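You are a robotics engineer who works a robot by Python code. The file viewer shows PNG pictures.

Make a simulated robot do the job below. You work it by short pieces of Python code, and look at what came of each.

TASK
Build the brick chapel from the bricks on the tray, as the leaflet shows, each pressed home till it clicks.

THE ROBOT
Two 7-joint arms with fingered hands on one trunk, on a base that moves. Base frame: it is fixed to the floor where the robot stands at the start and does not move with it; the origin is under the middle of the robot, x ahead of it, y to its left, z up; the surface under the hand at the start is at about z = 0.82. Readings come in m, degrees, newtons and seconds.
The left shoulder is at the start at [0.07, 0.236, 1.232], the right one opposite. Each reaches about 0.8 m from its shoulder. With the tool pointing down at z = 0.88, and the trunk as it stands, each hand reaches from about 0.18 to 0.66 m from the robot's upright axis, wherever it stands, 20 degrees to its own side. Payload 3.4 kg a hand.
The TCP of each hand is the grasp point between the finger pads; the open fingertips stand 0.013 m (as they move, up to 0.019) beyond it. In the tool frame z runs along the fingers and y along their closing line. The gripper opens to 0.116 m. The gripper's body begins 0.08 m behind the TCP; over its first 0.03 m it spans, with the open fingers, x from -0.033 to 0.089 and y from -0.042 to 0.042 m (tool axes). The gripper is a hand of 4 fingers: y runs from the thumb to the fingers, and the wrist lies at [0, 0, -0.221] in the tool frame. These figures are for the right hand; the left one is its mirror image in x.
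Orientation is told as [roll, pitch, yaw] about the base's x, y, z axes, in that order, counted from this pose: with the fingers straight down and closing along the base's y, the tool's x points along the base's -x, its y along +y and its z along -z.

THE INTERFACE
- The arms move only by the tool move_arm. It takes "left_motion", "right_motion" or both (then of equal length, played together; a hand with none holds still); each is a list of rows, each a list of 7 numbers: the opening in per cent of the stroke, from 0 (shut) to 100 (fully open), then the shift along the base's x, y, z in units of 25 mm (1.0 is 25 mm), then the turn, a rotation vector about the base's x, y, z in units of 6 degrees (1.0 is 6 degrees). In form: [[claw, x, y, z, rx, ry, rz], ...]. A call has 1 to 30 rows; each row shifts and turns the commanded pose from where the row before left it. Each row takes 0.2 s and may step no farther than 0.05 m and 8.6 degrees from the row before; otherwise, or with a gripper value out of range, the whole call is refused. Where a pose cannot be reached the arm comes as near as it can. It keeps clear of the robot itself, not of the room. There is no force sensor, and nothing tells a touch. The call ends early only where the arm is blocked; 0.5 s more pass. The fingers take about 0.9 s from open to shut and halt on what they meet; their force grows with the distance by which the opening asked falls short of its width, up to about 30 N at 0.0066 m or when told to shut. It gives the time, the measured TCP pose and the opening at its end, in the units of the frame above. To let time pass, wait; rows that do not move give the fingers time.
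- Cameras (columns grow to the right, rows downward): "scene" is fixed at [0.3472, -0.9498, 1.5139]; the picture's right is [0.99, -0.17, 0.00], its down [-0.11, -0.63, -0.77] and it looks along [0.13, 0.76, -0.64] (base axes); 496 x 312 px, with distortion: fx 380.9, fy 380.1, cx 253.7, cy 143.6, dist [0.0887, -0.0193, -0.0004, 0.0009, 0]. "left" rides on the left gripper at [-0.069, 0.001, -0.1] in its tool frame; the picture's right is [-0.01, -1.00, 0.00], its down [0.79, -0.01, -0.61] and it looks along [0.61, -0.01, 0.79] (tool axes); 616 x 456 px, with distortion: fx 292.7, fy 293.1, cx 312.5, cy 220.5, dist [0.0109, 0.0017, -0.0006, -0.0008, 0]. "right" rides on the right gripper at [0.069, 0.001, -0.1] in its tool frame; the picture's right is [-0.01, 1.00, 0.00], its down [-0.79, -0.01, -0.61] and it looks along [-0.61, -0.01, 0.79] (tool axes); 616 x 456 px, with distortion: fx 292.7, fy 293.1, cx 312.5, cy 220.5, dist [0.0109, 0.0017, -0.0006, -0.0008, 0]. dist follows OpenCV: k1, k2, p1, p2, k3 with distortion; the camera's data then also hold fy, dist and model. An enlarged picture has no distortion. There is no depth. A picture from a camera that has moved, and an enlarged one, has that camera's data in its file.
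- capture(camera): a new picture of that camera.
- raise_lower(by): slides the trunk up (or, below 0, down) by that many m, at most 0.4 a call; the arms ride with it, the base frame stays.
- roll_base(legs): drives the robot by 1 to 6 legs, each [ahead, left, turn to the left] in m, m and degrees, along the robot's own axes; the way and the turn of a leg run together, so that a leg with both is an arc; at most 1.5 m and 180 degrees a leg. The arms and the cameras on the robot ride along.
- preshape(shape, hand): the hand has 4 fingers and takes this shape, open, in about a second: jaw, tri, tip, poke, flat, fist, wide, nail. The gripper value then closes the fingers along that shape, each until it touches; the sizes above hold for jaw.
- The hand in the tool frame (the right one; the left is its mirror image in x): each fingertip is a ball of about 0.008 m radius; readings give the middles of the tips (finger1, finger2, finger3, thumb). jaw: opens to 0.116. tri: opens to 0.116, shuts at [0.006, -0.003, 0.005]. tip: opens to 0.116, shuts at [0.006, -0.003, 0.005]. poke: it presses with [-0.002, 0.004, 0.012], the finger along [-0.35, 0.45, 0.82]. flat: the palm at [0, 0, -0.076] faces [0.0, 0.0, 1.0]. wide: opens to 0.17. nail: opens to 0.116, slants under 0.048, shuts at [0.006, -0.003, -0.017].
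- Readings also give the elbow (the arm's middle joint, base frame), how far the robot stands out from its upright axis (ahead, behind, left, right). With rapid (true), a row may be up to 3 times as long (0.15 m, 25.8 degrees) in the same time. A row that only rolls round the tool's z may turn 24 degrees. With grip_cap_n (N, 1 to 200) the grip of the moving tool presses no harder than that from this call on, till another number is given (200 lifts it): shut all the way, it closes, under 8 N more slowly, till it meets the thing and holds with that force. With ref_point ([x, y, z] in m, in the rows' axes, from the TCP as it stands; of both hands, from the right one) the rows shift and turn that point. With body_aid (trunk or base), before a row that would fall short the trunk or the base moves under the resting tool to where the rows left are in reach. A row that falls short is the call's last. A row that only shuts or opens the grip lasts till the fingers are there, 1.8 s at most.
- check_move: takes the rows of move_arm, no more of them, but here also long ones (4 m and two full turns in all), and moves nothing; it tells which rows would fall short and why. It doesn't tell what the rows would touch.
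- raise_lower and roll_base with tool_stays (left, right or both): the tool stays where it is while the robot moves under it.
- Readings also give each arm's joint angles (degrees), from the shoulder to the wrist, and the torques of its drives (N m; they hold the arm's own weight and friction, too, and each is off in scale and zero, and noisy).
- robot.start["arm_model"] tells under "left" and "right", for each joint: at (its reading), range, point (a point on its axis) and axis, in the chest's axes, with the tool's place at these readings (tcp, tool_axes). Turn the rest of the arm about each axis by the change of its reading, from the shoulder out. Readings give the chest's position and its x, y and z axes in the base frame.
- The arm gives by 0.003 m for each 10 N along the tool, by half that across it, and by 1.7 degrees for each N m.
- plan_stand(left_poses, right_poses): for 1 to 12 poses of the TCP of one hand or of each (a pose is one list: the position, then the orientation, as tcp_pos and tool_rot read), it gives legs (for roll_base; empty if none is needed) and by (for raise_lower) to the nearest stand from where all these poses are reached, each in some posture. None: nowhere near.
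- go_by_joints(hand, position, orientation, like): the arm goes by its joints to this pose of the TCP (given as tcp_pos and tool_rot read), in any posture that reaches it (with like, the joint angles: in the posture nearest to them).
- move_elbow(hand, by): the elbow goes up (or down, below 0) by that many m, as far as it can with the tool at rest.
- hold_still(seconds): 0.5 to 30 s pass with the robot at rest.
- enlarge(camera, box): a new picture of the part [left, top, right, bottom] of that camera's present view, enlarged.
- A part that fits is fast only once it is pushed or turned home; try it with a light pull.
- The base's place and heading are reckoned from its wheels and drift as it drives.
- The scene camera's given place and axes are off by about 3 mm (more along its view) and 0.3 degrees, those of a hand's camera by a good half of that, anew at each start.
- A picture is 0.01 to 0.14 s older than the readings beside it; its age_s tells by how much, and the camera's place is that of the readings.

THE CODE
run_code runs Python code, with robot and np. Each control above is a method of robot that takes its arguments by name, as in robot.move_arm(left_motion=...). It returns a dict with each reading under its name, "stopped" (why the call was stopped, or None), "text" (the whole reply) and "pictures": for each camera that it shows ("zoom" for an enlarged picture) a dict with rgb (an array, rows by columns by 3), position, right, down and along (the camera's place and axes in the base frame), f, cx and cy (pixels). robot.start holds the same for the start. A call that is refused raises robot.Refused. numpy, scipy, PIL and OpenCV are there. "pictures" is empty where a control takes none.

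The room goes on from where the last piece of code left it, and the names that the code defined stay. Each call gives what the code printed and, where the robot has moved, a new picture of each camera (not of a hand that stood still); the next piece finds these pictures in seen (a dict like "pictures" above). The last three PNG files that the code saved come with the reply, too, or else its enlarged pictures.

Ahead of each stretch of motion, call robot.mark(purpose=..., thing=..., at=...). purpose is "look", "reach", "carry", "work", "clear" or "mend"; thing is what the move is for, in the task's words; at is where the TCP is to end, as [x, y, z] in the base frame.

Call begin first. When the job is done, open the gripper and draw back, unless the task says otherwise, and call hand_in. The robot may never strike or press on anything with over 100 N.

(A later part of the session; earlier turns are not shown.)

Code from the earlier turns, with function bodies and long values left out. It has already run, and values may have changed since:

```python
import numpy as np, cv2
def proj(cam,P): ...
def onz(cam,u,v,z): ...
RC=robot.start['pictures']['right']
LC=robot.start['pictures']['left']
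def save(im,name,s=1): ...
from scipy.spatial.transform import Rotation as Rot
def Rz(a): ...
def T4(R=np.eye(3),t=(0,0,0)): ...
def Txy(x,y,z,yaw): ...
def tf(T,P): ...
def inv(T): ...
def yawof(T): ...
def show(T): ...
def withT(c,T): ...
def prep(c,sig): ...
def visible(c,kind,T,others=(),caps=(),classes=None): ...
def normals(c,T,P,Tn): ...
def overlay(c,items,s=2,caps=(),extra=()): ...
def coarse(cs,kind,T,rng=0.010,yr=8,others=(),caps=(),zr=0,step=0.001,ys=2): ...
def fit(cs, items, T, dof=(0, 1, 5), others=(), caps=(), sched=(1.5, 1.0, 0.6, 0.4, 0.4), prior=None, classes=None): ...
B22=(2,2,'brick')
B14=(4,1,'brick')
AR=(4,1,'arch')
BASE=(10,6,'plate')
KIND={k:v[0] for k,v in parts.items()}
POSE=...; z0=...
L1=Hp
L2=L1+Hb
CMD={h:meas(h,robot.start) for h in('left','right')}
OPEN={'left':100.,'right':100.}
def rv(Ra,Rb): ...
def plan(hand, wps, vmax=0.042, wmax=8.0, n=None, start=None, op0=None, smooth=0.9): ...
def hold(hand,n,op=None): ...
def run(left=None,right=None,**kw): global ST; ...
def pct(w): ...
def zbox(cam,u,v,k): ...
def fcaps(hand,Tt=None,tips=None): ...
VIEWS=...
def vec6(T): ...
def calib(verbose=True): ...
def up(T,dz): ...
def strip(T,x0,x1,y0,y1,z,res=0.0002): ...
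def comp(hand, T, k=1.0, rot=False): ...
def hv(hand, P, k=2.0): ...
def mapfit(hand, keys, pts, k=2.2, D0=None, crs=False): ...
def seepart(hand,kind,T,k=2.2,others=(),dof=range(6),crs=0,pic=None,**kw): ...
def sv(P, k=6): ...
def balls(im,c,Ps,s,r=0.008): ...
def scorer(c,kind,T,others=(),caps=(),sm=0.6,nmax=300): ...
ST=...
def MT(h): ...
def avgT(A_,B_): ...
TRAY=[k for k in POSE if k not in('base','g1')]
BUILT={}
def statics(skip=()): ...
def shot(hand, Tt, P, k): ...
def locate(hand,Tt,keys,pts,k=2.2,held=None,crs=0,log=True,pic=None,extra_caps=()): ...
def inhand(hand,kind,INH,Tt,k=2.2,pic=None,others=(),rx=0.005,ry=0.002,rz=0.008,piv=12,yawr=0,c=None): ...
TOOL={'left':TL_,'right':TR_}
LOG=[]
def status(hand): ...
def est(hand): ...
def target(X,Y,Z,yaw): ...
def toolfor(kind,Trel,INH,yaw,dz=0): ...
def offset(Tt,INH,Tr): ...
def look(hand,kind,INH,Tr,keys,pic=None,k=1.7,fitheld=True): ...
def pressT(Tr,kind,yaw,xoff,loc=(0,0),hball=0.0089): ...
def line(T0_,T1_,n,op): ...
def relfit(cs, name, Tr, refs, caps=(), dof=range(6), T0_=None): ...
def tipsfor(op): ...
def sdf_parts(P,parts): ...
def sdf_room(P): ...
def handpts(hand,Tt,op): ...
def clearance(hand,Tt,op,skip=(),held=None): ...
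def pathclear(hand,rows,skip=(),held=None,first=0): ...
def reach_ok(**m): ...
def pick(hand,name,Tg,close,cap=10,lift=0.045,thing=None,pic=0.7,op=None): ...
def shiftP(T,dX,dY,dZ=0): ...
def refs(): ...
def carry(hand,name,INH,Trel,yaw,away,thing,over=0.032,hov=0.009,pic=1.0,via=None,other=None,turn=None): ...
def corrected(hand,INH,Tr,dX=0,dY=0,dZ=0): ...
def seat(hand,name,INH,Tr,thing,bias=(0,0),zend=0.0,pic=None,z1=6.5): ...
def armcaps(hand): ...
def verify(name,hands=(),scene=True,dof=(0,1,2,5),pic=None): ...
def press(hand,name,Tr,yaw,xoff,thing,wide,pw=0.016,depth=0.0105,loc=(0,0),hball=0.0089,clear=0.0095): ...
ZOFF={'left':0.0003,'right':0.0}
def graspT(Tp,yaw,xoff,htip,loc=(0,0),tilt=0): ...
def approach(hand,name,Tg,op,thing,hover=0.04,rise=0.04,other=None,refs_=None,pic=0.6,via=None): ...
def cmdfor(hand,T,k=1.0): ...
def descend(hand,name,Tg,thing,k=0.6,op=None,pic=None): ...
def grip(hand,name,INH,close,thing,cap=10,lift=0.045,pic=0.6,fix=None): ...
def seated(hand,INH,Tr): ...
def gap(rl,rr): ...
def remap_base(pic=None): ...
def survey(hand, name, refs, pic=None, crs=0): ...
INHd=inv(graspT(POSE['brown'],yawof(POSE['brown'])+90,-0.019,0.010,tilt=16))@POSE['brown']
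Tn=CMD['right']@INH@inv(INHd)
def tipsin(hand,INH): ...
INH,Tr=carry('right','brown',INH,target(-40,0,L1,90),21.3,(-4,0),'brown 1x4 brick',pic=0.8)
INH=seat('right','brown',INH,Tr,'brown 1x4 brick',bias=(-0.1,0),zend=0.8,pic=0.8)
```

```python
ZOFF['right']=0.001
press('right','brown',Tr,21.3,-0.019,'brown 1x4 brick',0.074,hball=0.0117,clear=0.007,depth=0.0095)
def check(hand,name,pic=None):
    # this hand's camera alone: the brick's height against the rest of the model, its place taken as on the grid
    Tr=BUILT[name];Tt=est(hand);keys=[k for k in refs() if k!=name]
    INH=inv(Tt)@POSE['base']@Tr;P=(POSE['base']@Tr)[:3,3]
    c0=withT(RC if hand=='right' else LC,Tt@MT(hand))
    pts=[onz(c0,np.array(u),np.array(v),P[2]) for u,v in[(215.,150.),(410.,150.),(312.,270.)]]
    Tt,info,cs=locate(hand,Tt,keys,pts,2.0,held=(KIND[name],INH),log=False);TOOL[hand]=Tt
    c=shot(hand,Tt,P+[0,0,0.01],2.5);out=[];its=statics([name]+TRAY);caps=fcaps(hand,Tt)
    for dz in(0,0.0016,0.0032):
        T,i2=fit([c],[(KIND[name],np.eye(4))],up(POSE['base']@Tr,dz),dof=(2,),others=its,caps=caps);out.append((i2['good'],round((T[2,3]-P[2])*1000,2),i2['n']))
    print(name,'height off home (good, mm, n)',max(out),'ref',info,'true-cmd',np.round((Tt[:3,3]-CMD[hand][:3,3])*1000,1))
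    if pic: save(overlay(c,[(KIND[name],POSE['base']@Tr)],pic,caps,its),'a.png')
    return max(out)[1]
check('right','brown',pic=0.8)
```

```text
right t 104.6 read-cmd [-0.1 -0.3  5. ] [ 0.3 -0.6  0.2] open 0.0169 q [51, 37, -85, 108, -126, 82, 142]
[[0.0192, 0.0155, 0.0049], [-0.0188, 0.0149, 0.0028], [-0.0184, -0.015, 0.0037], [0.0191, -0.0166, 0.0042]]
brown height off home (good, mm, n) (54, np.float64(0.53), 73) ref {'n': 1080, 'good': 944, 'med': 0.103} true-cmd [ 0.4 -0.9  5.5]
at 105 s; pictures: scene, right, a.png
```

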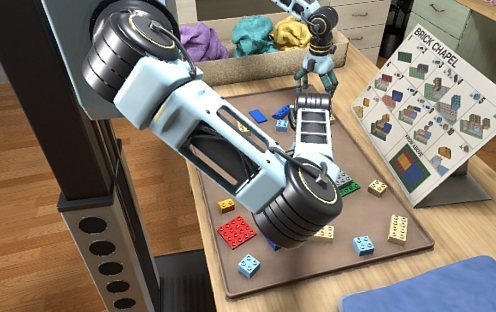

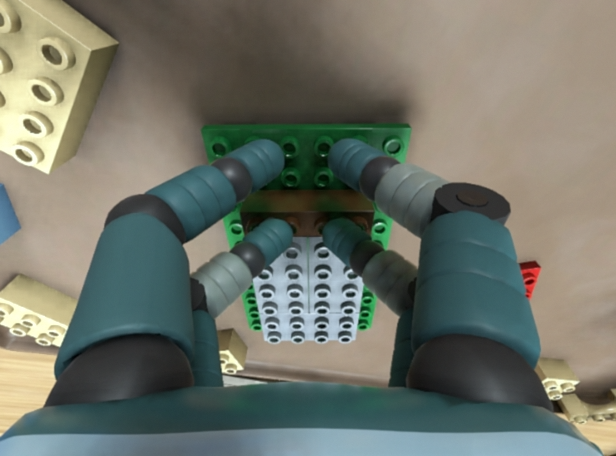

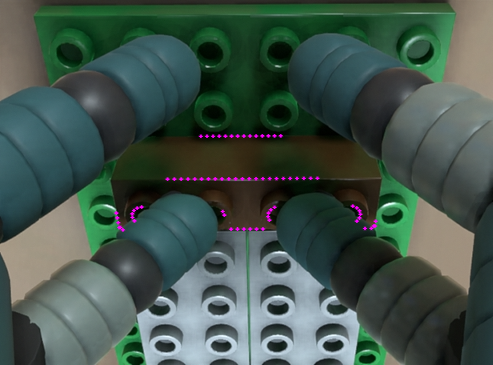

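```python
Tt=TOOL['right'];P=(POSE['base']@Tr)[:3,3]
c=shot('right',Tt,tf(POSE['base'],[-0.036,0,L1+0.012]),6)
cl=shot('left',est('left'),P+[0,0,0.01],6)
print(proj(withT(LC,est('left')@MT('left')),P))
g=lambda im:(np.clip(im/255.,0,1)**0.7*255).astype(np.uint8)
c2=dict(c);c2['rgb']=g(c['rgb'])
save(np.hstack([overlay(c2,statics(TRAY),1.0,fcaps('right',Tt)),cl['rgb']]),'a.png',1.2)
```

```text
[465.79910223 398.2487776 ]
at 105 s; pictures: a.png
```

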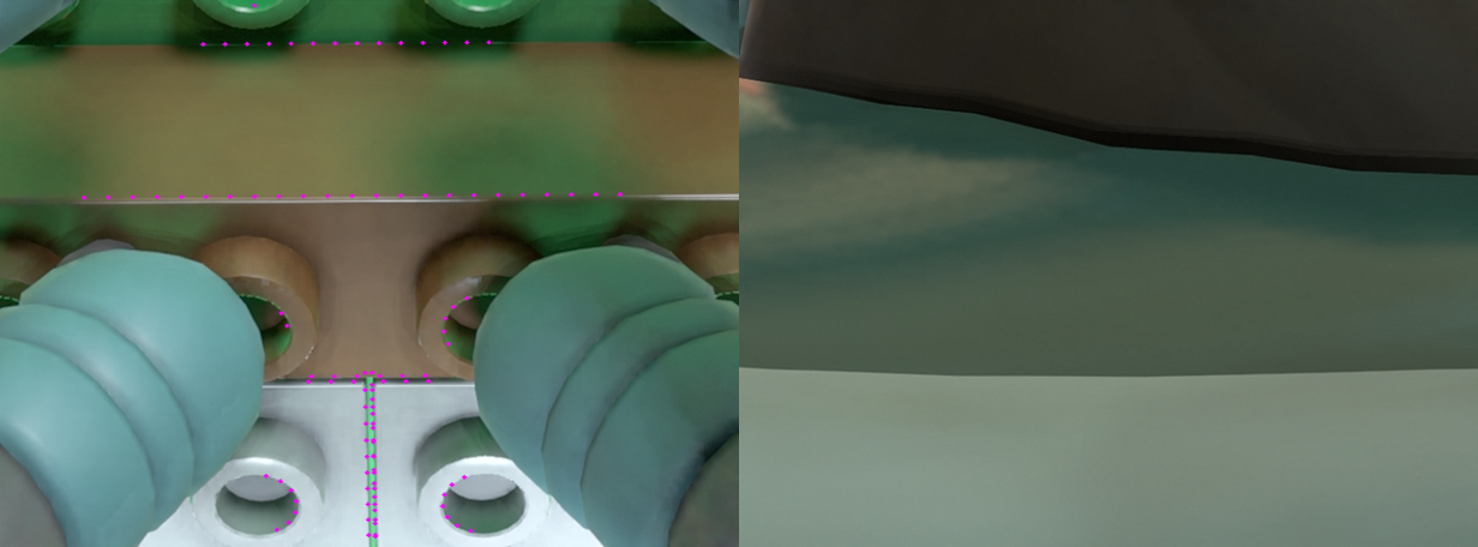

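```python
Tg2=graspT(POSE['lb2'],yawof(POSE['lb2'])+90,-0.019,0.0105,tilt=16)
print(clearance('right',Tg2,pct(0.042),['lb2']),clearance('right',Tg2,pct(0.012),['lb2']))
rr=plan('right',[(up(CMD['right'],0.04),None,0.6),(up(Tg2,0.06),pct(0.042),1),(up(Tg2,0.04),None,0.6)])
Tga=graspT(POSE['arch'],yawof(POSE['arch'])+90,-0.019,0.0172)
Tc=cmdfor('left',Tga,0.5)
ay=Tga[:3,1];print('toward',ay)
Te=Tc.copy();Te[:3,3]+=ay*0.006+[0,0,-0.0072]
rl=np.vstack([plan('left',[(up(Tc,0.012),None,0.45),(Tc,None,0.25)]),hold('left',1,pct(0.066)),line(Tc,Te,2,pct(0.066))])
print(len(rl),len(rr),pathclear('left',rl,['arch']),pathclear('right',rr,first=2))
if reach_ok(left=rl,right=rr):
    robot.mark(purpose='reach',thing='tan arch',at=Te[:3,3].tolist())
    run(left=rl,right=rr)
    INHd=inv(graspT(POSE['arch'],yawof(POSE['arch'])+90,-0.019,0.010))@POSE['arch']
    INH,info=inhand('left',AR,INHd,est('left'),pic=0.7,yawr=3,piv=4);tipsin('left',INH)
    survey('right','lb2',['base','tc'])
    verify('brown',['right'],scene=False)
```

```text
((np.float64(14.7), 'td'), np.float64(2.5)) ((np.float64(25.6), 'td'), np.float64(2.5))
toward [-0.66496882  0.74687111  0.        ]
8 14 (1.0, 'room', 4) (20.9, 'brown', 2)
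left t 108.6 read-cmd [ 1.  -2.   6.7] [-0.6 -1.4  0.1] open 0.0654 q [75, 45, -108, 79, -97, 59, -11]
right t 108.6 read-cmd [ 0.6  1.4 -0.2] [-0.   0.4  0.3] open 0.0405 q [66, 48, -93, 97, -120, 84, 50]
in tool [-18.77 -0.81 21.54]mm rpy[179.53 -1.16 -89.60] {'n': 195, 'good': 173, 'med': 0.079}
tips in brick frame [[-42.4, 0.0, 16.2], [-42.1, -38.6, 15.8], [39.0, -37.0, 17.5], [39.9, 0.1, 18.6]]
weak reference fit {'n': 194, 'good': 189, 'med': 0.034} [0.93 4.76 -4.34]mm rpy[1.42 1.25 1.83]
{'n': 194, 'good': 189, 'med': 0.034} true-cmd [ 0.6   1.35 -0.2 ] [-0.03  0.39  0.33]
lb2 moved [-0.81 0.11 -0.01]mm rpy[0.00 0.00 0.00] {'n': 189, 'good': 165, 'med': 0.052}
Traceback (most recent call last):
  File "code64", line 17, in <module>
    verify('brown',['right'],scene=False)
    ~~~~~~^^^^^^^^^^^^^^^^^^^^^^^^^^^^^^^
  File "code50", line 19, in verify
    T,info=fit(out,[(KIND[name],np.eye(4))],up(POSE['base']@Tr,dz),dof=dof,others=its,caps=caps)
           ~~~^^^^^^^^^^^^^^^^^^^^^^^^^^^^^^^^^^^^^^^^^^^^^^^^^^^^^^^^^^^^^^^^^^^^^^^^^^^^^^^^^^
  File "code10", line 173, in fit
    r=res(np.zeros(len(dof)))[:-len(dof)];w=np.concatenate([o[4] for o in obs]);e=abs(r[w>0.3]/w[w>0.3])
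                                            ~~~~~~~~~~~~~~^^^^^^^^^^^^^^^^^^^^^
ValueError: need at least one array to concatenate
at 109 s; pictures: scene, right, left, a.png
```

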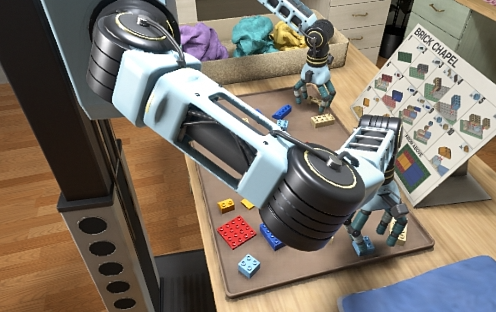

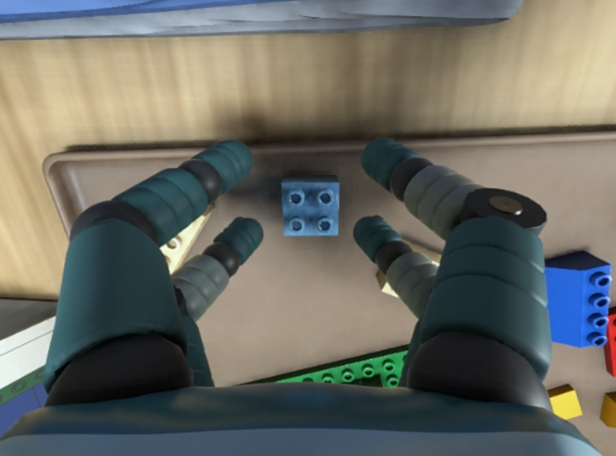

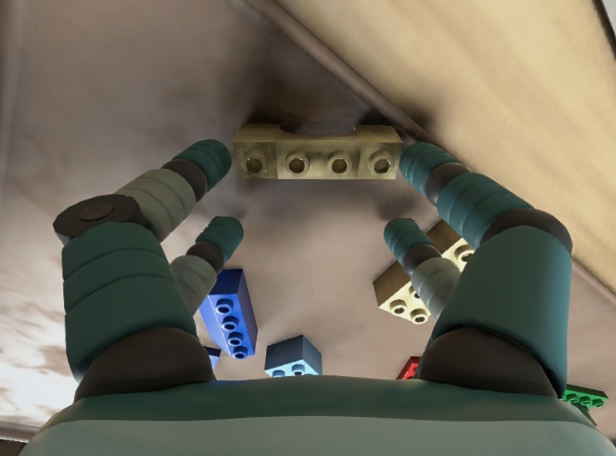

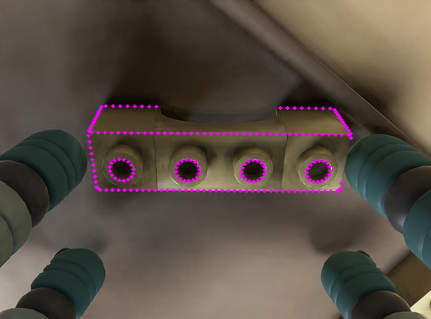

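```python
Tt,info,cs=locate('left',est('left'),['ta','s1','lb1'],[POSE[j][:3,3] for j in['ta','s1','lb1']],log=False);TOOL['left']=Tt
print(info,(Tt[:3,3]-CMD['left'][:3,3])*1000)
print('arch moved',show(inv(POSE['arch'])@Tt@INH))
f=tf(Tt,ST['left_fingertips'][3]);n=np.array([0.9958,0.092]);print(f,(f[:2]@n-n@[0.7743,-0.255])*1000,(f[2]-z0)*1000)
c=shot('left',Tt,f,4)
im=balls(c['rgb'].copy(),c,[f],1)
for u in proj(c,np.array([[0.7743-0.0924*(y+0.255),y,z0+0.007] for y in np.arange(-0.06,0.06,0.002)])): cv2.circle(im,(int(u[0]),int(u[1])),2,(255,0,255),-1)
z=sv(f);save(np.hstack([im,cv2.resize(z['rgb'],None,fx=1.47,fy=1.47,interpolation=cv2.INTER_CUBIC)[:456]]),'a.png')
```

```text
{'n': 742, 'good': 685, 'med': 0.067} [ 1.25465465 -3.42848537  6.32083373]
arch moved [-1.40 -0.22 -0.23]mm rpy[0.02 -0.35 -0.38]
[ 0.74022928 -0.00445479  0.8439451 ] -10.877462486130085 18.56287174682203
at 109 s; pictures: a.png
```

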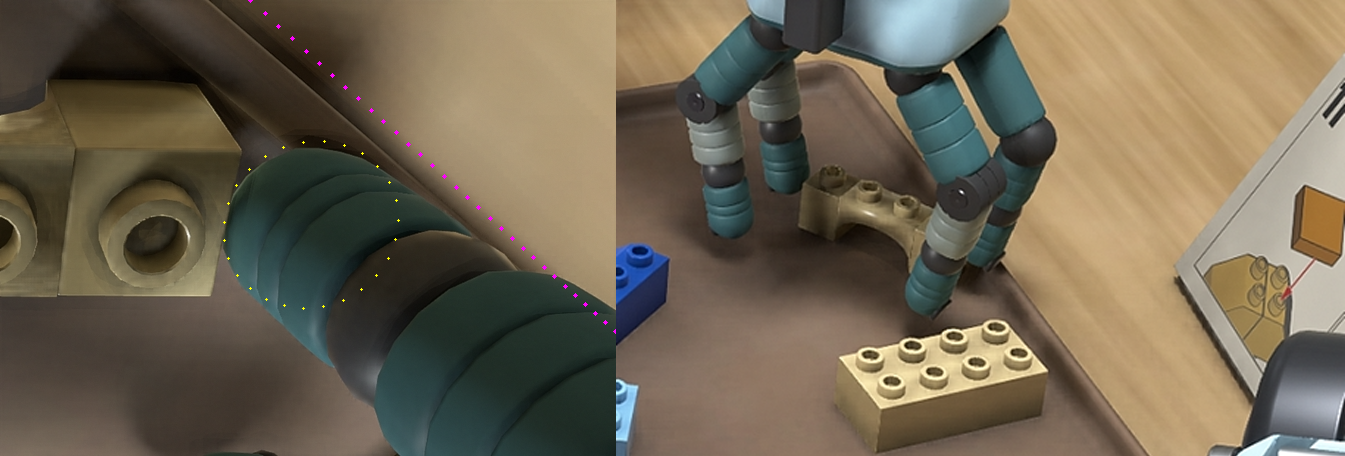

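```python
def sdf_room(P):
    n=np.array([0.9958,0.092]);t=np.array([-0.092,0.9958]);u=P[:,:2]@n;v=P[:,:2]@t
    lat=np.min([abs(u-n@[0.3126,-0.125]),abs(u-n@[0.7712,-0.255]),abs(v-t@[0.37,-0.5695]),abs(v-t@[0.30,0.092])],0)
    rim=np.hypot(np.maximum(lat-0.005,0),np.maximum(P[:,2]-z0-0.0115,0))
    leaf=-(P-[0.818,-0.25,0.822])@np.array([0.8705,-0.011,-0.492])
    return np.min([rim,P[:,2]-z0,leaf],0)
o=OPEN['left'];rows=[[o,*((ay*s+[0,0,dz])/25),0,0,0] for s,dz in[(1,6.5),(4,0),(4,-1.5),(1,-3.5),(0,-2.6)]]
robot.mark(purpose='mend',thing='tan arch',at=(CMD['left'][:3,3]+ay*0.010).tolist())
run(left=rows)
INH,info=inhand('left',AR,INHd,est('left'),pic=0.7,yawr=3,piv=4);tipsin('left',INH)
```

```text
left t 110.7 read-cmd [-1.8 -0.7  1. ] [-0.3 -0.1  0.1] open 0.0663 q [74, 46, -108, 80, -97, 59, -11]
in tool [-20.05 -1.57 13.87]mm rpy[-179.87 -0.27 -89.07] {'n': 197, 'good': 179, 'med': 0.073}
tips in brick frame [[-42.9, -1.5, 9.2], [-42.2, -40.1, 9.2], [38.9, -37.8, 9.6], [39.1, 0.1, 9.5]]
at 111 s; pictures: scene, left, a.png
```

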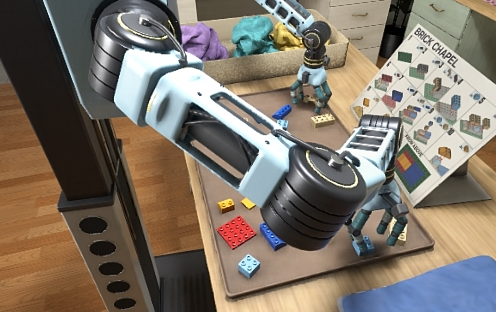

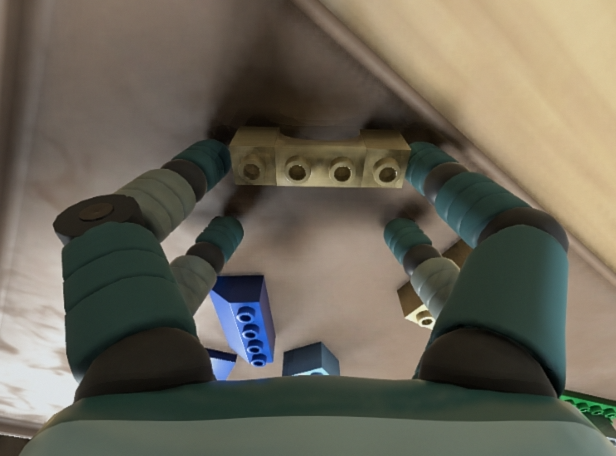

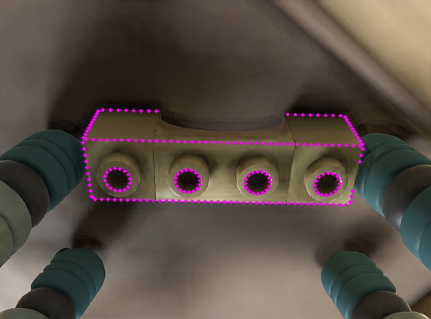

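```python
INHd=inv(graspT(POSE['arch'],yawof(POSE['arch'])+90,-0.019,0.0105))@POSE['arch']
Tn=CMD['left']@INH@inv(INHd);print(show(inv(CMD['left'])@Tn))
robot.mark(purpose='reach',thing='tan arch',at=Tn[:3,3].tolist())
run(left=np.vstack([line(CMD['left'],Tn,1,OPEN['left']),hold('left',1,pct(0.045))]),grip_cap_n=10);print(ST['left_fingertips'])
TRAY.remove('arch')
robot.mark(purpose='carry',thing='tan arch',at=[0.553,-0.359,0.85])
run(left=plan('left',[(up(CMD['left'],0.008),None,0.2),(up(CMD['left'],0.045),None,0.6)]))
INH,info=inhand('left',AR,INHd,est('left'),yawr=3);tipsin('left',INH)
if info['good']>0.7*info['n']:
    INH,Tr=carry('left','arch',INH,target(-56,0,L1,90),21.3,(-4,0),'tan arch',pic=0.8)
```

```text
[-1.01 -1.34 -1.58]mm rpy[-0.27 -0.13 0.93]
left t 112.1 read-cmd [ 1.1 -0.6  0.8] [-0.1  0.2  0.2] open 0.047 q [74, 46, -108, 79, -96, 60, -12]
[[-0.0195, 0.0357, 0.0051], [0.0193, 0.0251, 0.0027], [0.0185, -0.0232, 0.0036], [-0.0194, -0.0338, 0.0052]]
left t 113.7 read-cmd [-1.  -1.1  0. ] [-0.2  0.1  0.3] open 0.0453 q [79, 50, -106, 86, -96, 65, -10]
in tool [-18.43 1.97 17.10]mm rpy[-179.72 0.09 -89.94] {'n': 155, 'good': 135, 'med': 0.067}
tips in brick frame [[-33.7, 1.1, 12.0], [-21.6, -38.1, 13.4], [24.8, -37.6, 13.8], [35.6, 0.5, 12.2]]
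15 rows, clear (3.8, 'brown', 14)
left t 118.3 read-cmd [ 0.3 -2.4  0.2] [-0.   0.1  0.2] open 0.0452 q [70, -6, -108, 77, -106, 71, 20]
in tool [-18.59 2.00 17.03]mm rpy[179.74 0.05 -90.01] {'n': 163, 'good': 141, 'med': 0.069}
{'n': 668, 'good': 532, 'med': 0.084} true-cmd [ 0.95 -1.52  0.16] [-0.16  0.4   0.05]
offset from home (plate axes) [-3.64 -1.71 9.09]mm rpy[0.03 0.96 0.12]
at 118 s; pictures: scene, left, a.png
```

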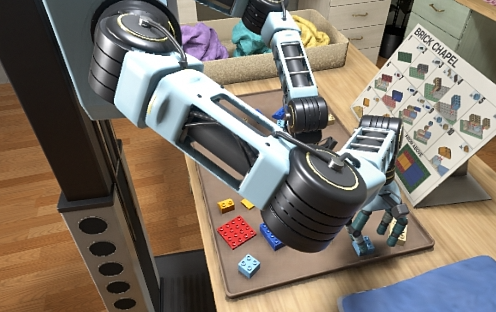

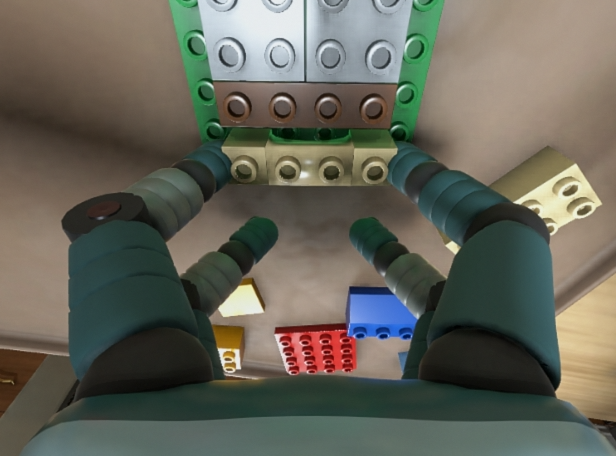

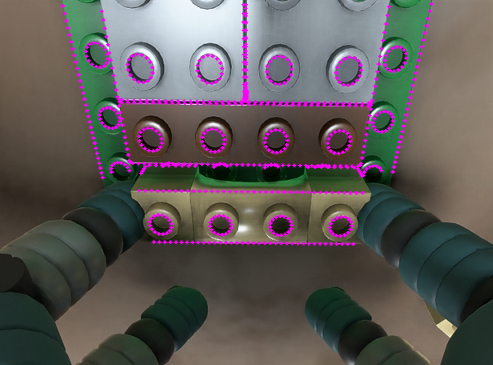

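```python
def corrected(hand,INH,Tr,dX=0,dY=0,dZ=0):
    # shift and turn about the vertical as measured; level the part by its tilt in the hand only
    Tt=TOOL[hand];E=Tt@INH;W=shiftP(POSE['base']@Tr,dX,dY,dZ);C=CMD[hand]
    dyaw=np.degrees(rv(E[:3,:3],W[:3,:3])[2]);tl=rv((C@INH)[:3,:3],W[:3,:3]);tl[2]=np.radians(dyaw)
    R=Rot.from_rotvec(tl).as_matrix();T=C.copy();T[:3,:3]=R@C[:3,:3]
    T[:3,3]+=(W[:3,3]-E[:3,3])+(C[:3,:3]-T[:3,:3])@INH[:3,3]
    return T
INH=seat('left','arch',INH,Tr,'tan arch',bias=(-0.1,0),zend=0.8)
if seated('left',INH,Tr):
    press('left','arch',Tr,21.3,-0.019,'tan arch',0.074,hball=0.0117,clear=0.007,depth=0.011)
    check('left','arch',pic=0.8)
```

```text
left t 120.1 read-cmd [-0.6 -1.1  1.1] [0.2 0.  0.2] open 0.0431 q [70, -6, -109, 76, -107, 70, 20]
[[-0.0189, 0.0351, 0.0057], [0.0191, 0.017, 0.0021], [0.0188, -0.0162, 0.0021], [-0.0192, -0.0325, 0.0047]]
in tool [-18.63 1.62 17.67]mm rpy[179.35 0.39 -89.85] {'n': 150, 'good': 116, 'med': 0.066}
{'n': 830, 'good': 656, 'med': 0.08} true-cmd [ 0.41 -1.52  2.24] [0.1  0.37 0.28]
offset from home (plate axes) [-0.53 -0.04 2.28]mm rpy[-0.11 0.70 0.07]
left t 124.1 read-cmd [-0.7 -0.5  5.3] [ 0.1 -0.4  0.1] open 0.0166 q [71, -5, -108, 79, -107, 71, 21]
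[[-0.0184, 0.0137, 0.004], [0.0195, 0.0158, 0.006], [0.0188, -0.0153, 0.0036], [-0.019, -0.0151, 0.004]]
arch height off home (good, mm, n) (57, np.float64(-0.12), 59) ref {'n': 690, 'good': 511, 'med': 0.1} true-cmd [ 0.6 -0.7  6.6]
at 124 s; pictures: scene, left, a.png
```

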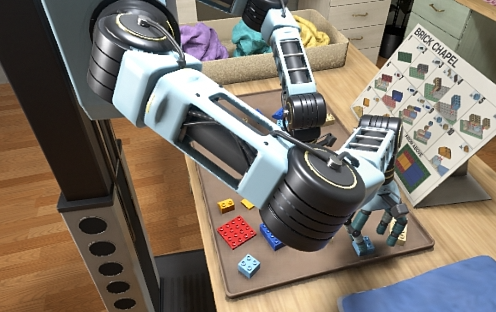

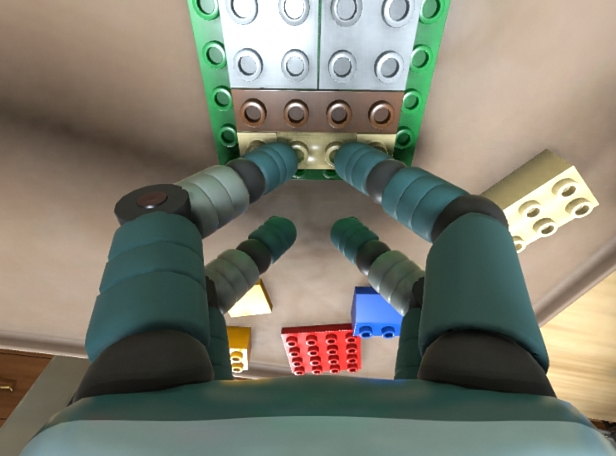

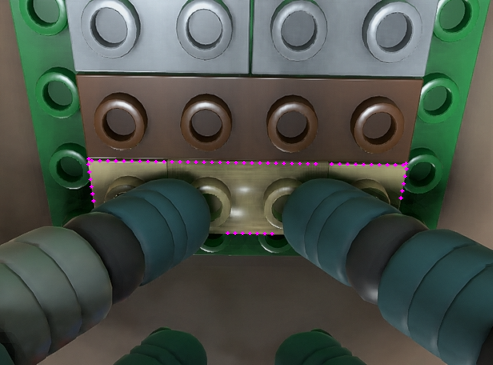

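```python
def survey(hand,name,refs,pic=None,crs=0):
    # hand attitude from the readings; its place from the reference parts; then the part on the tray
    Tt=est(hand);P=POSE[name][:3,3];Tn=Tt;info=None;caps=fcaps(hand,Tt)
    c=shot(hand,Tt,P+[0,0,0.01],2.5);others=[(KIND[j],POSE[j]) for j in TRAY if j!=name]
    T=coarse([c],KIND[name],POSE[name],crs or 0.004,4 if not crs else 16,others,caps)
    T,i2=fit([c],[(KIND[name],np.eye(4))],T,dof=(0,1,2,5),others=others,caps=caps)
    d=(T[:3,3]-P)*1000;dy=(yawof(T)-yawof(POSE[name])+180)%360-180;ok=i2['good']>0.65*i2['n']
    if ok:
        if np.abs(d[:2]).max()>3: POSE[name]=Txy(T[0,3],T[1,3],z0,yawof(T))
        elif abs(dy)>0.7: POSE[name]=POSE[name]@T4(Rz(dy))
        Tn=Tt.copy();Tn[:3,3]+=POSE[name][:3,3]-T[:3,3]
    TOOL[hand]=Tn
    print(name,'seen off by',np.round(d,1),round(dy,1),i2,'true-cmd',np.round((Tn[:3,3]-CMD[hand][:3,3])*1000,1))
    if pic or not ok: save(overlay(c,[(KIND[name],T)],pic or 1,caps),'a.png' if hand=='right' else 'b.png')
    return ok
Tg1=graspT(POSE['lb1'],yawof(POSE['lb1']),0.019,0.0105,tilt=12)
print(clearance('left',Tg1,pct(0.040),['lb1']),clearance('left',Tg1,pct(0.012),['lb1']))
if approach('left','lb1',Tg1,0.040,'light blue 2x2 brick'):
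    Tg1=graspT(POSE['lb1'],yawof(POSE['lb1']),0.019,0.0105,tilt=12)
    INH,e=descend('left','lb1',Tg1,'light blue 2x2 brick',k=0.5)
    if np.abs(e).max()<0.0025: INH=grip('left','lb1',INH,0.012,'light blue 2x2 brick',lift=0.06);tipsin('left',INH)
```

```text
((np.float64(-0.2), 's1'), np.float64(2.5)) ((np.float64(7.7), 's1'), np.float64(2.5))
at grasp ((np.float64(-0.2), 's1'), np.float64(2.5))
11 rows, clear (21.2, 'arch', 2)
left t 127.5 read-cmd [ 0.1  1.6 -0.2] [-0.3  0.1  0.6] open 0.0395 q [90, 51, -126, 120, -122, 53, -28]
lb1 seen off by [-0.1  1.4 -0.2] 0.3 {'n': 189, 'good': 188, 'med': 0.054} true-cmd [0.2 0.2 0. ]
left t 128.8 read-cmd [-1.  -2.1  0.5] [-0.3  0.1  0.6] open 0.0395 q [82, 48, -124, 115, -127, 51, -27]
in tool [21.39 2.66 15.02]mm rpy[-179.58 -11.88 -179.78] {'n': 184, 'good': 177, 'med': 0.045}
tool is off the grasp by [-0.6 -2.5 -0.2] true-cmd [-0.5 -2.4 -0.2]
at 129 s; pictures: scene, left, b.png
```

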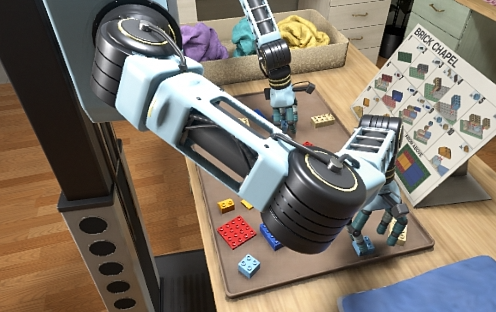

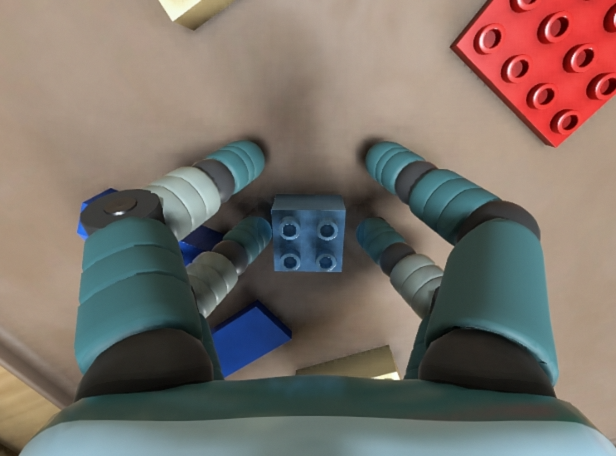

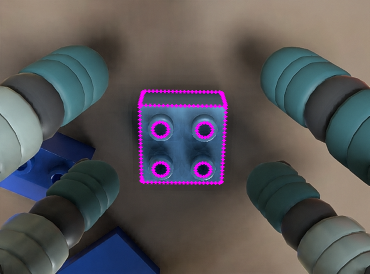

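```python
print(ST['left_elbow'],ST['right_elbow'],ST['chest position'])
INH=grip('left','lb1',inv(Tg1)@POSE['lb1'],0.012,'light blue 2x2 brick',lift=0.06,pic=None);tipsin('left',INH)
if abs(tf(inv(INH),[0.019,0,0.005])[2]-0.013)<0.004:
    INH,Tr=carry('left','lb1',INH,target(16,16,L2,0),21.3,(0,0),'light blue 2x2 brick',over=0.02,pic=0.8)
```

```text
[0.4643, 0.1679, 1.2374] [0.4555, -0.6786, 1.1977] [0.2035, -0.257, 1.2797]
left t 130.1 read-cmd [-2.3 -0.5  1.3] [-0.3  0.1  0.6] open 0.0127 q [82, 48, -124, 115, -127, 51, -27]
[[-0.0194, 0.0112, 0.0029], [0.0194, 0.0191, 0.0062], [0.0196, -0.0193, 0.006], [-0.0193, -0.0131, 0.0034]]
left t 131.7 read-cmd [-0.2  2.3 -0.1] [-0.3  0.1  0.6] open 0.0132 q [90, 54, -122, 123, -120, 57, -31]
[[-0.0187, 0.0123, 0.0039], [0.0185, 0.0175, 0.0055], [0.0191, -0.0188, 0.006], [-0.019, -0.0136, 0.0062]]
in tool [21.50 0.32 15.38]mm rpy[-179.30 -11.76 179.96] {'n': 101, 'good': 98, 'med': 0.056}
tips in brick frame [[37.0, 12.2, 19.3], [0.9, 17.3, 10.1], [0.4, -19.0, 9.9], [37.8, -13.7, 17.4]]
9 rows, clear (5.9, 'g2', 8)
left t 135.1 read-cmd [ 0.3 -0.7  1. ] [ 0.1  0.1 -0. ] open 0.013 q [74, 1, -106, 77, -115, 73, 15]
in tool [21.33 -0.24 15.48]mm rpy[179.39 -11.54 179.38] {'n': 91, 'good': 89, 'med': 0.061}
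{'n': 1139, 'good': 905, 'med': 0.11} true-cmd [ 1.33 -0.56  1.75] [ 0.28 -0.02  0.13]
offset from home (plate axes) [1.26 -1.52 10.65]mm rpy[-1.17 -0.33 0.70]
at 135 s; pictures: scene, left, a.png
```

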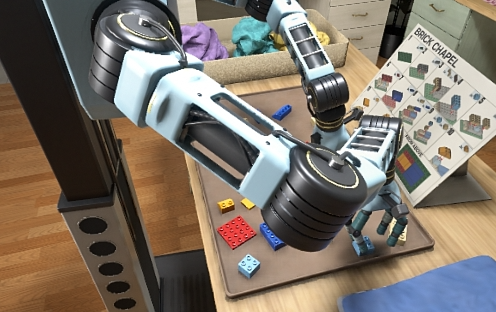

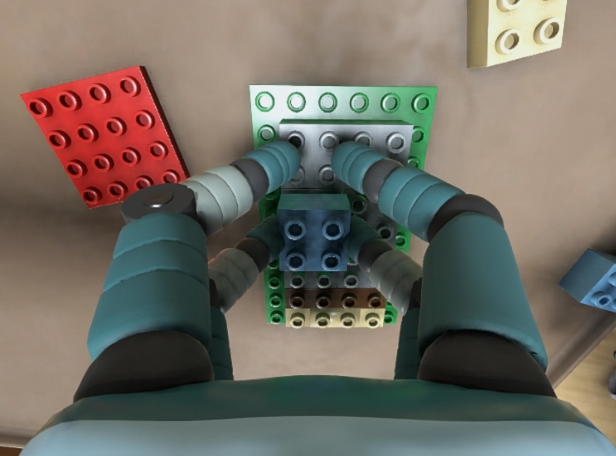

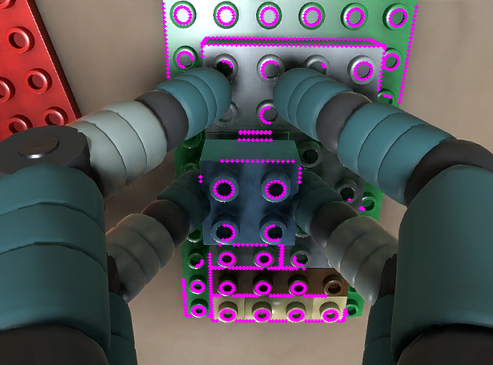

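```python
INH=seat('left','lb1',INH,Tr,'light blue 2x2 brick',zend=1.0,pic=0.8)
if seated('left',INH,Tr):
    press('left','lb1',Tr,21.3,0.019,'light blue 2x2 brick',0.042,pw=0.001,hball=0.0117,clear=0.007,depth=0.011)
    check('left','lb1',pic=0.8)
```

```text
left t 136.4 read-cmd [-0.5  0.9  3.2] [-0.1 -0.2  0.2] open 0.013 q [73, 0, -107, 76, -115, 73, 14]
[[-0.0187, 0.0123, 0.0039], [0.0188, 0.0171, 0.0061], [0.0187, -0.0167, 0.0042], [-0.019, -0.0136, 0.0062]]
in tool [21.03 0.21 14.73]mm rpy[179.17 -11.52 -180.00] {'n': 93, 'good': 92, 'med': 0.064}
{'n': 1106, 'good': 866, 'med': 0.096} true-cmd [0.61 0.38 4.81] [ 0.1  -0.27  0.38]
offset from home (plate axes) [-0.13 1.41 4.81]mm rpy[-0.10 -0.31 -0.36]
at 136 s; pictures: scene, left, a.png
```

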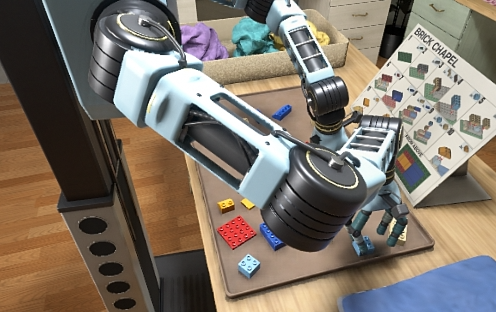

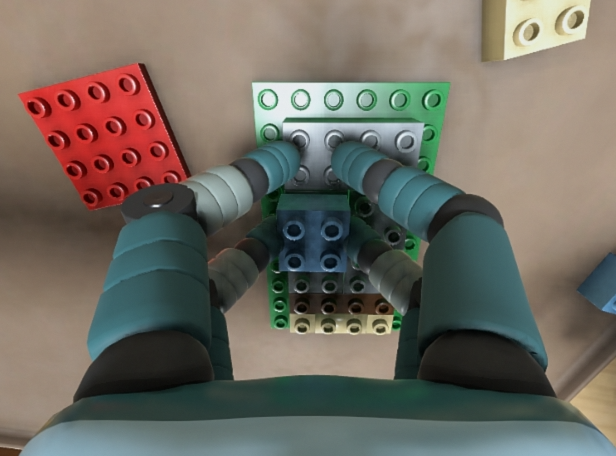

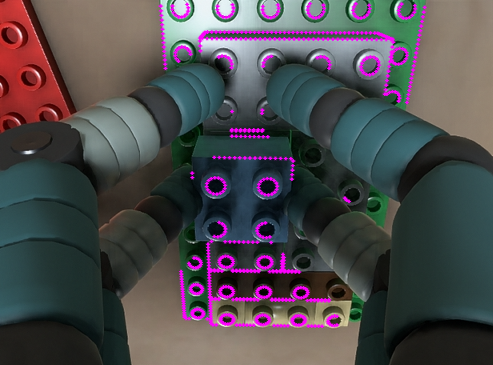

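```python
robot.mark(purpose='mend',thing='light blue 2x2 brick',at=((POSE['base']@Tr)@inv(INH))[:3,3].tolist())
T1=shiftP(CMD['left'],0.1,-1.3,4.2)
run(left=np.vstack([line(CMD['left'],up(CMD['left'],0.0042),1,OPEN['left']),line(up(CMD['left'],0.0042),T1,1,OPEN['left'])]))
INH,Tt=look('left',B22,INH,Tr,refs())
def lower(hand,name,INH,Tr,zend=1.0,bias=(0,0),pic=None,gain=0.8):
    v=vec6(offset(TOOL[hand],INH,Tr))*1000;op=OPEN[hand]
    d=-(v[:2]-np.array(bias));d=np.where(np.abs(d)<0.15,0,d*gain)
    T1=shiftP(CMD[hand],d[0],d[1],min(0,5.3-v[2]));T2=shiftP(CMD[hand],d[0],d[1],zend-v[2])
    run(**{hand:np.vstack([line(CMD[hand],T1,1,op),line(T1,T2,2,op)])})
    return look(hand,KIND[name],INH,Tr,refs(),pic=pic)[0]
if np.abs(vec6(offset(Tt,INH,Tr))[:2]).max()<0.0012:
    INH=lower('left','lb1',INH,Tr,zend=1.2,pic=0.6)
print(seated('left',INH,Tr))
```

```text
left t 137.1 read-cmd [-0.3  1.1  0.4] [ 0.1 -0.1  0.2] open 0.013 q [74, 0, -106, 76, -115, 74, 14]
in tool [21.30 0.46 15.32]mm rpy[-179.72 -11.56 -179.86] {'n': 92, 'good': 89, 'med': 0.068}
{'n': 1112, 'good': 878, 'med': 0.089} true-cmd [0.07 0.92 1.93] [ 0.27 -0.18  0.34]
offset from home (plate axes) [-0.49 1.14 5.51]mm rpy[1.23 -0.24 -0.53]
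left t 138.0 read-cmd [0.5 0.4 4.3] [ 0.1 -0.1  0.2] open 0.013 q [73, 0, -107, 75, -115, 73, 14]
in tool [21.22 0.25 14.94]mm rpy[179.68 -11.62 179.82] {'n': 92, 'good': 89, 'med': 0.053}
{'n': 1129, 'good': 902, 'med': 0.094} true-cmd [0.47 0.91 4.08] [ 0.31 -0.19  0.51]
offset from home (plate axes) [0.27 -0.18 3.74]mm rpy[0.60 -0.20 -0.05]
True
at 138 s; pictures: scene, a.png
```

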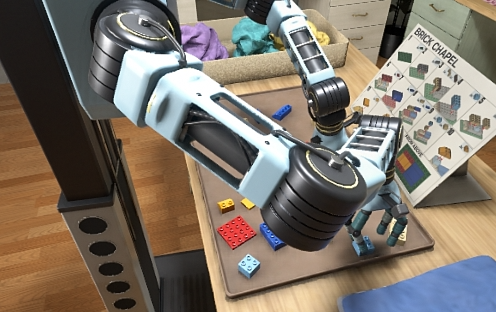

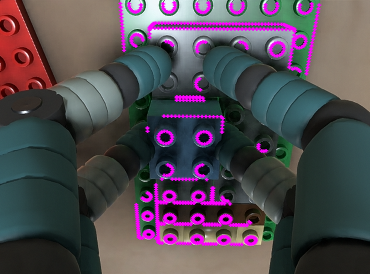

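```python
press('left','lb1',Tr,21.3,0.019,'light blue 2x2 brick',0.042,pw=0.001,hball=0.0117,clear=0.007,depth=0.011)
check('left','lb1',pic=0.8)
```

```text
left t 142.7 read-cmd [ 1.1 -0.1  6.6] [-0.4  0.2  0.1] open 0.0 q [72, 2, -100, 69, -103, 73, 1]
[[-0.0198, 0.0065, 0.0052], [0.0198, 0.011, 0.0039], [0.0187, -0.0097, 0.0041], [-0.0196, -0.0048, 0.0049]]
lb1 height off home (good, mm, n) (10, np.float64(-0.22), 10) ref {'n': 855, 'good': 744, 'med': 0.1} true-cmd [0.8 0.2 7.5]
at 143 s; pictures: scene, left, a.png
```

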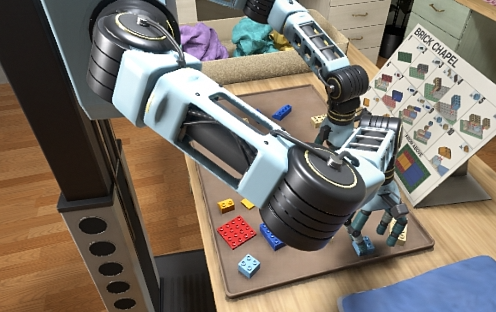

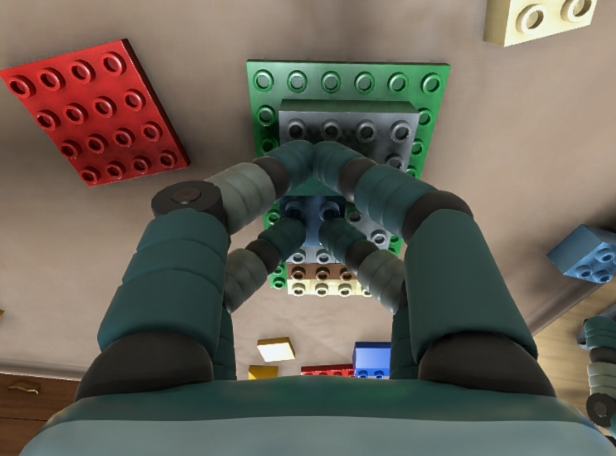

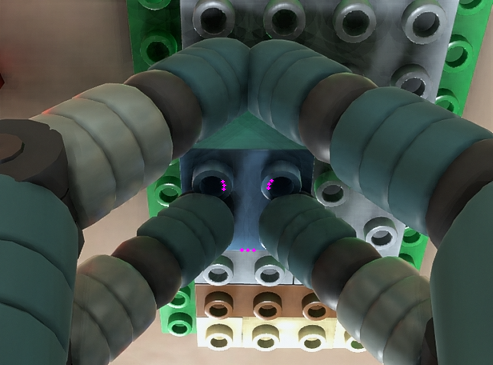

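```python
survey('right','lb2',[])
Tg2=graspT(POSE['lb2'],yawof(POSE['lb2'])+90,-0.019,0.0115,tilt=16)
Tc=cmdfor('right',Tg2,0.6);rr=plan('right',[(up(Tc,0.012),None,0.45),(Tc,None,0.25)])
Tgl=graspT(POSE['tb'],yawof(POSE['tb'])-90,0.019,0.0105,tilt=14)
print(clearance('left',Tgl,pct(0.074),['tb']),clearance('left',Tgl,pct(0.044),['tb']))
rl=plan('left',[(up(CMD['left'],0.04),None,0.6),(up(Tgl,0.07),pct(0.075),1),(up(Tgl,0.04),None,0.6)])
print(len(rl),len(rr),pathclear('left',rl,first=2),pathclear('right',rr,['lb2']))
if reach_ok(left=rl,right=rr):
    robot.mark(purpose='reach',thing='second light blue 2x2 brick',at=Tg2[:3,3].tolist())
    run(left=rl,right=rr)
    INH,info=inhand('right',B22,inv(Tg2)@POSE['lb2'],Tg2,pic=0.6);tipsin('right',INH)
    survey('left','tb',[])
```

```text
lb2 seen off by [ 0.2 -1.5 -0.7] 0.2 {'n': 189, 'good': 169, 'med': 0.046} true-cmd [ 0.6  1.2 -0.6]
((np.float64(6.4), 'bt'), np.float64(2.5)) ((np.float64(8.0), 'bt'), np.float64(2.5))
12 5 (20.1, 'lb1', 2) (2.8, 'room', 4)
left t 146.3 read-cmd [0.3 2.8 1.1] [ 0.  -0.1  0.2] open 0.0753 q [78, 62, -127, 141, -149, 69, 8]
right t 146.3 read-cmd [ 1.3 -2.1 -1.2] [0.1 0.4 0.4] open 0.0405 q [63, 46, -94, 92, -122, 80, 50]
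in tool [-23.27 -0.35 16.08]mm rpy[-163.92 0.59 -89.52] {'n': 188, 'good': 167, 'med': 0.069}
tips in brick frame [[-29.0, -37.5, 22.4], [-29.2, -1.4, 12.6], [29.2, -1.0, 11.0], [29.0, -37.2, 21.2]]
tb seen off by [-0.5  2.  -0.1] 0.1 {'n': 310, 'good': 301, 'med': 0.07} true-cmd [0.9 0.8 1.2]
at 146 s; pictures: scene, right, left, a.png
```

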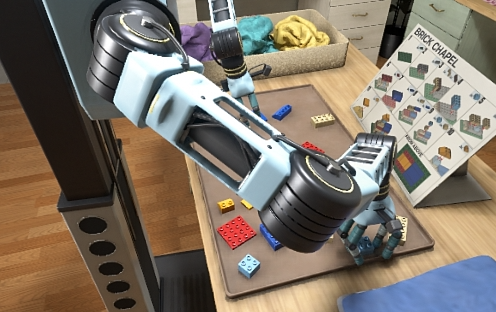

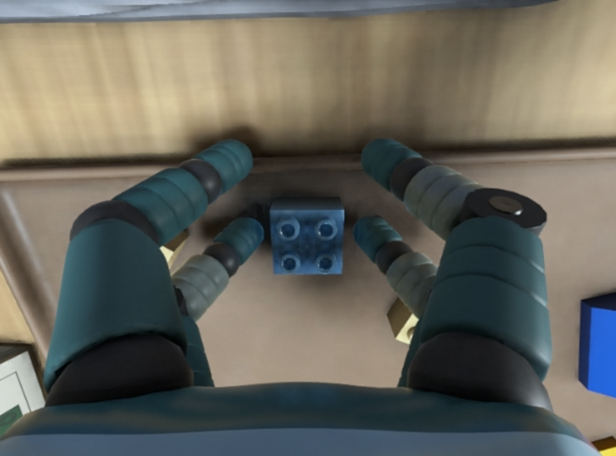

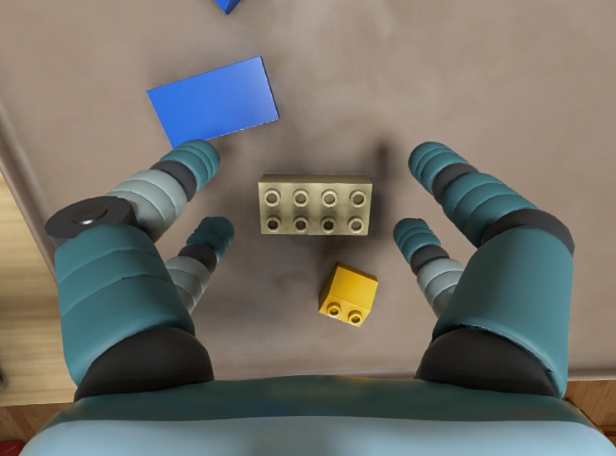

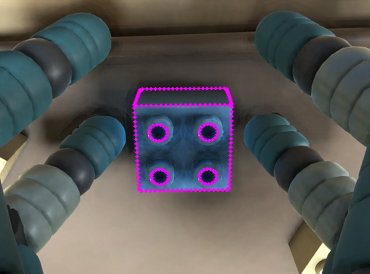

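```python
INH=grip('right','lb2',INH,0.012,'second light blue 2x2 brick',lift=0.055,pic=None);tipsin('right',INH)
def held_ok(hand,INH,xoff,lo=0.008,hi=0.017): return lo<tf(inv(INH),[xoff,0,0.005])[2]<hi
if held_ok('right',INH,-0.019):
    INH,Tr=carry('right','lb2',INH,target(16,-16,L2,0),111.3,(0,-3.5),'second light blue 2x2 brick',pic=0.8)
    def height(hand,name,held=None):
        Tt=TOOL[hand];Tr=BUILT[name];P=(POSE['base']@Tr)[:3,3];c=shot(hand,Tt,P+[0,0,0.012],3)
        its=statics([name]+TRAY)+([] if held is None else [(held[0],Tt@held[1])]);out=[]
        for dz in(0,0.0016,0.0032):
            T,i2=fit([c],[(KIND[name],np.eye(4))],up(POSE['base']@Tr,dz),dof=(2,),others=its,caps=fcaps(hand,Tt));out.append((i2['good'],round(float(T[2,3]-P[2])*1000,2),i2['n']))
        print(name,'height off home',max(out))
    height('right','lb1',(B22,INH))
```

```text
right t 151.5 read-cmd [ 1.3 -2.1 -1.3] [0.1 0.4 0.4] open 0.0216 q [63, 46, -94, 92, -122, 80, 50]
[[0.0193, 0.0072, 0.0005], [-0.0187, 0.0193, 0.005], [-0.0191, -0.0224, 0.0044], [0.0189, -0.0106, 0.0013]]
right t 153.2 read-cmd [-0.  -0.5  2.1] [0.1 0.4 0.4] open 0.0216 q [67, 50, -92, 100, -118, 86, 50]
[[0.0193, 0.0072, 0.0005], [-0.0189, 0.0204, 0.0041], [-0.0191, -0.0224, 0.0044], [0.0189, -0.0106, 0.0013]]
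in tool [-22.85 -0.58 14.74]mm rpy[-164.52 0.13 -89.45] {'n': 94, 'good': 94, 'med': 0.037}
tips in brick frame [[-7.3, -36.9, 25.0], [-20.9, -1.1, 11.4], [21.9, -0.7, 10.9], [10.4, -36.6, 24.0]]
9 rows, clear (4.0, 'lb1', 8)
right t 156.1 read-cmd [-0.4  2.1  1.2] [-0.1  0.4  0.3] open 0.0216 q [66, 23, -95, 90, -122, 88, 50]
in tool [-22.59 -0.38 14.36]mm rpy[-164.27 -0.49 -90.04] {'n': 94, 'good': 92, 'med': 0.037}
{'n': 438, 'good': 50, 'med': 0.31} true-cmd [1.67 1.94 3.31] [-2.01  2.64  1.21]
offset from home (plate axes) [0.57 -2.77 12.50]mm rpy[-0.61 3.97 1.58]
lb1 height off home (36, -1.45, 114)
at 159 s; pictures: scene, right, a.png
```

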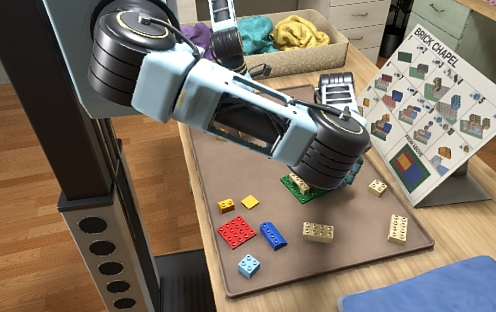

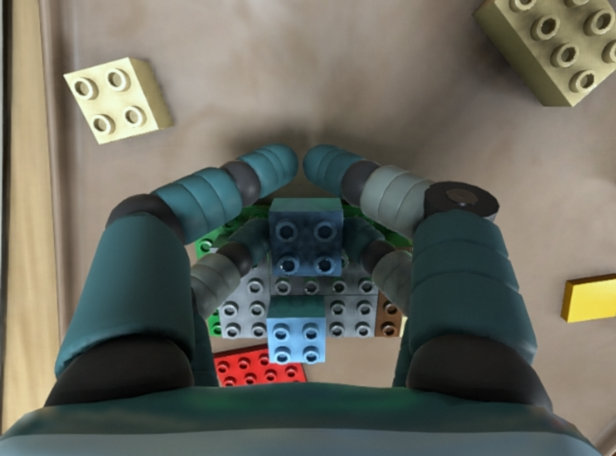

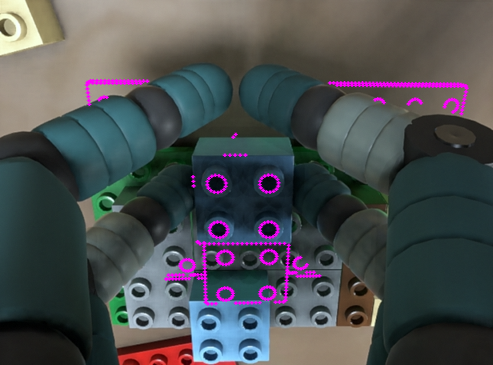

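```python
if VIEWS[-1][0]=='right' and np.allclose(VIEWS[-1][3],TOOL['right']@MT('right')): VIEWS.pop()
LOG.pop()
def find_base(cs,caps,held=(),rng=0.05,yr=20):
    its=[(BASE,np.eye(4))]+[(KIND[k],T) for k,T in BUILT.items()];best=[]
    sc=[]
    for c in cs:
        for i,(kind,Tr_) in enumerate(its):
            idx,P,Tn,C=visible(c,kind,POSE['base']@Tr_,[(a,POSE['base']@b) for j,(a,b) in enumerate(its) if j!=i])
            sc.append((c,tf(Tr_,P),Tn@Tr_[:3,:3].T,C))
    g=np.arange(-rng,rng+1e-9,0.002);D=np.stack(np.meshgrid(g,g,[0],indexing='ij'),-1).reshape(-1,3)
    for y in np.arange(-yr,yr+.1,2):
        T2=POSE['base']@T4(Rz(y));s=np.zeros(len(D))
        for c in cs:
            P=np.vstack([x[1] for x in sc if x[0] is c]);Tn=np.vstack([x[2] for x in sc if x[0] is c])
            sel=np.random.RandomState(0).choice(len(P),min(500,len(P)),replace=False);P=P[sel];Tn=Tn[sel]
            ppm=c['f']/((T2[:3,3]-c['position'])@c['along'])/1000;im=prep(c,round(max(1.0,0.7*ppm),1))
            gx=cv2.Sobel(im,cv2.CV_32F,1,0);gy=cv2.Sobel(im,cv2.CV_32F,0,1);h,w=gx.shape[:2]
            uv,t,n=normals(c,T2,P,Tn);q=np.round(proj(c,tf(T2,P)[None]+D[:,None])).astype(int)
            u=q[...,0].clip(0,w-1);v=q[...,1].clip(0,h-1);a=gx[v,u];b=gy[v,u];ins=(u==q[...,0])&(v==q[...,1])
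            s+=((np.sqrt(np.linalg.norm(a*n[None,:,0:1]+b*n[None,:,1:2],axis=2))-np.sqrt(np.linalg.norm(a*t[None,:,0:1]+b*t[None,:,1:2],axis=2)))*ins).mean(1)
        for j in np.argsort(-s)[:2]: T3=T2.copy();T3[:3,3]+=D[j];best.append((s[j],T3))
    out=[]
    for s,T in sorted(best,key=lambda x:-x[0])[:4]:
        T,info=fit(cs,its,T,caps=caps,others=held,sched=(2.5,1.5,0.8,0.5,0.4));out.append((info['good']/info['n'],T,info))
    return max(out,key=lambda x:x[0])[1:]
Tt=est('right');cr=shot('right',Tt,POSE['base'][:3,3]+[0,0.03,0.02],1.6);c_s=sv(POSE['base'][:3,3]+[-0.02,0.02,0.02],4.5)
caps=armcaps('right')
T,info=find_base([cr,c_s],caps,[(B22,Tt@INH)]);print(show(inv(POSE['base'])@T),info)
its=[(BASE,T)]+[(KIND[k],T@b) for k,b in BUILT.items()]
save(np.hstack([overlay(cr,its,1.2,caps)[:540],overlay(c_s,its,1.75,caps)[:540]]),'a.png')
```

```text
[5.88 30.28 0.00]mm rpy[0.00 0.00 0.16] {'n': 922, 'good': 612, 'med': 0.175}
at 161 s; pictures: a.png
```

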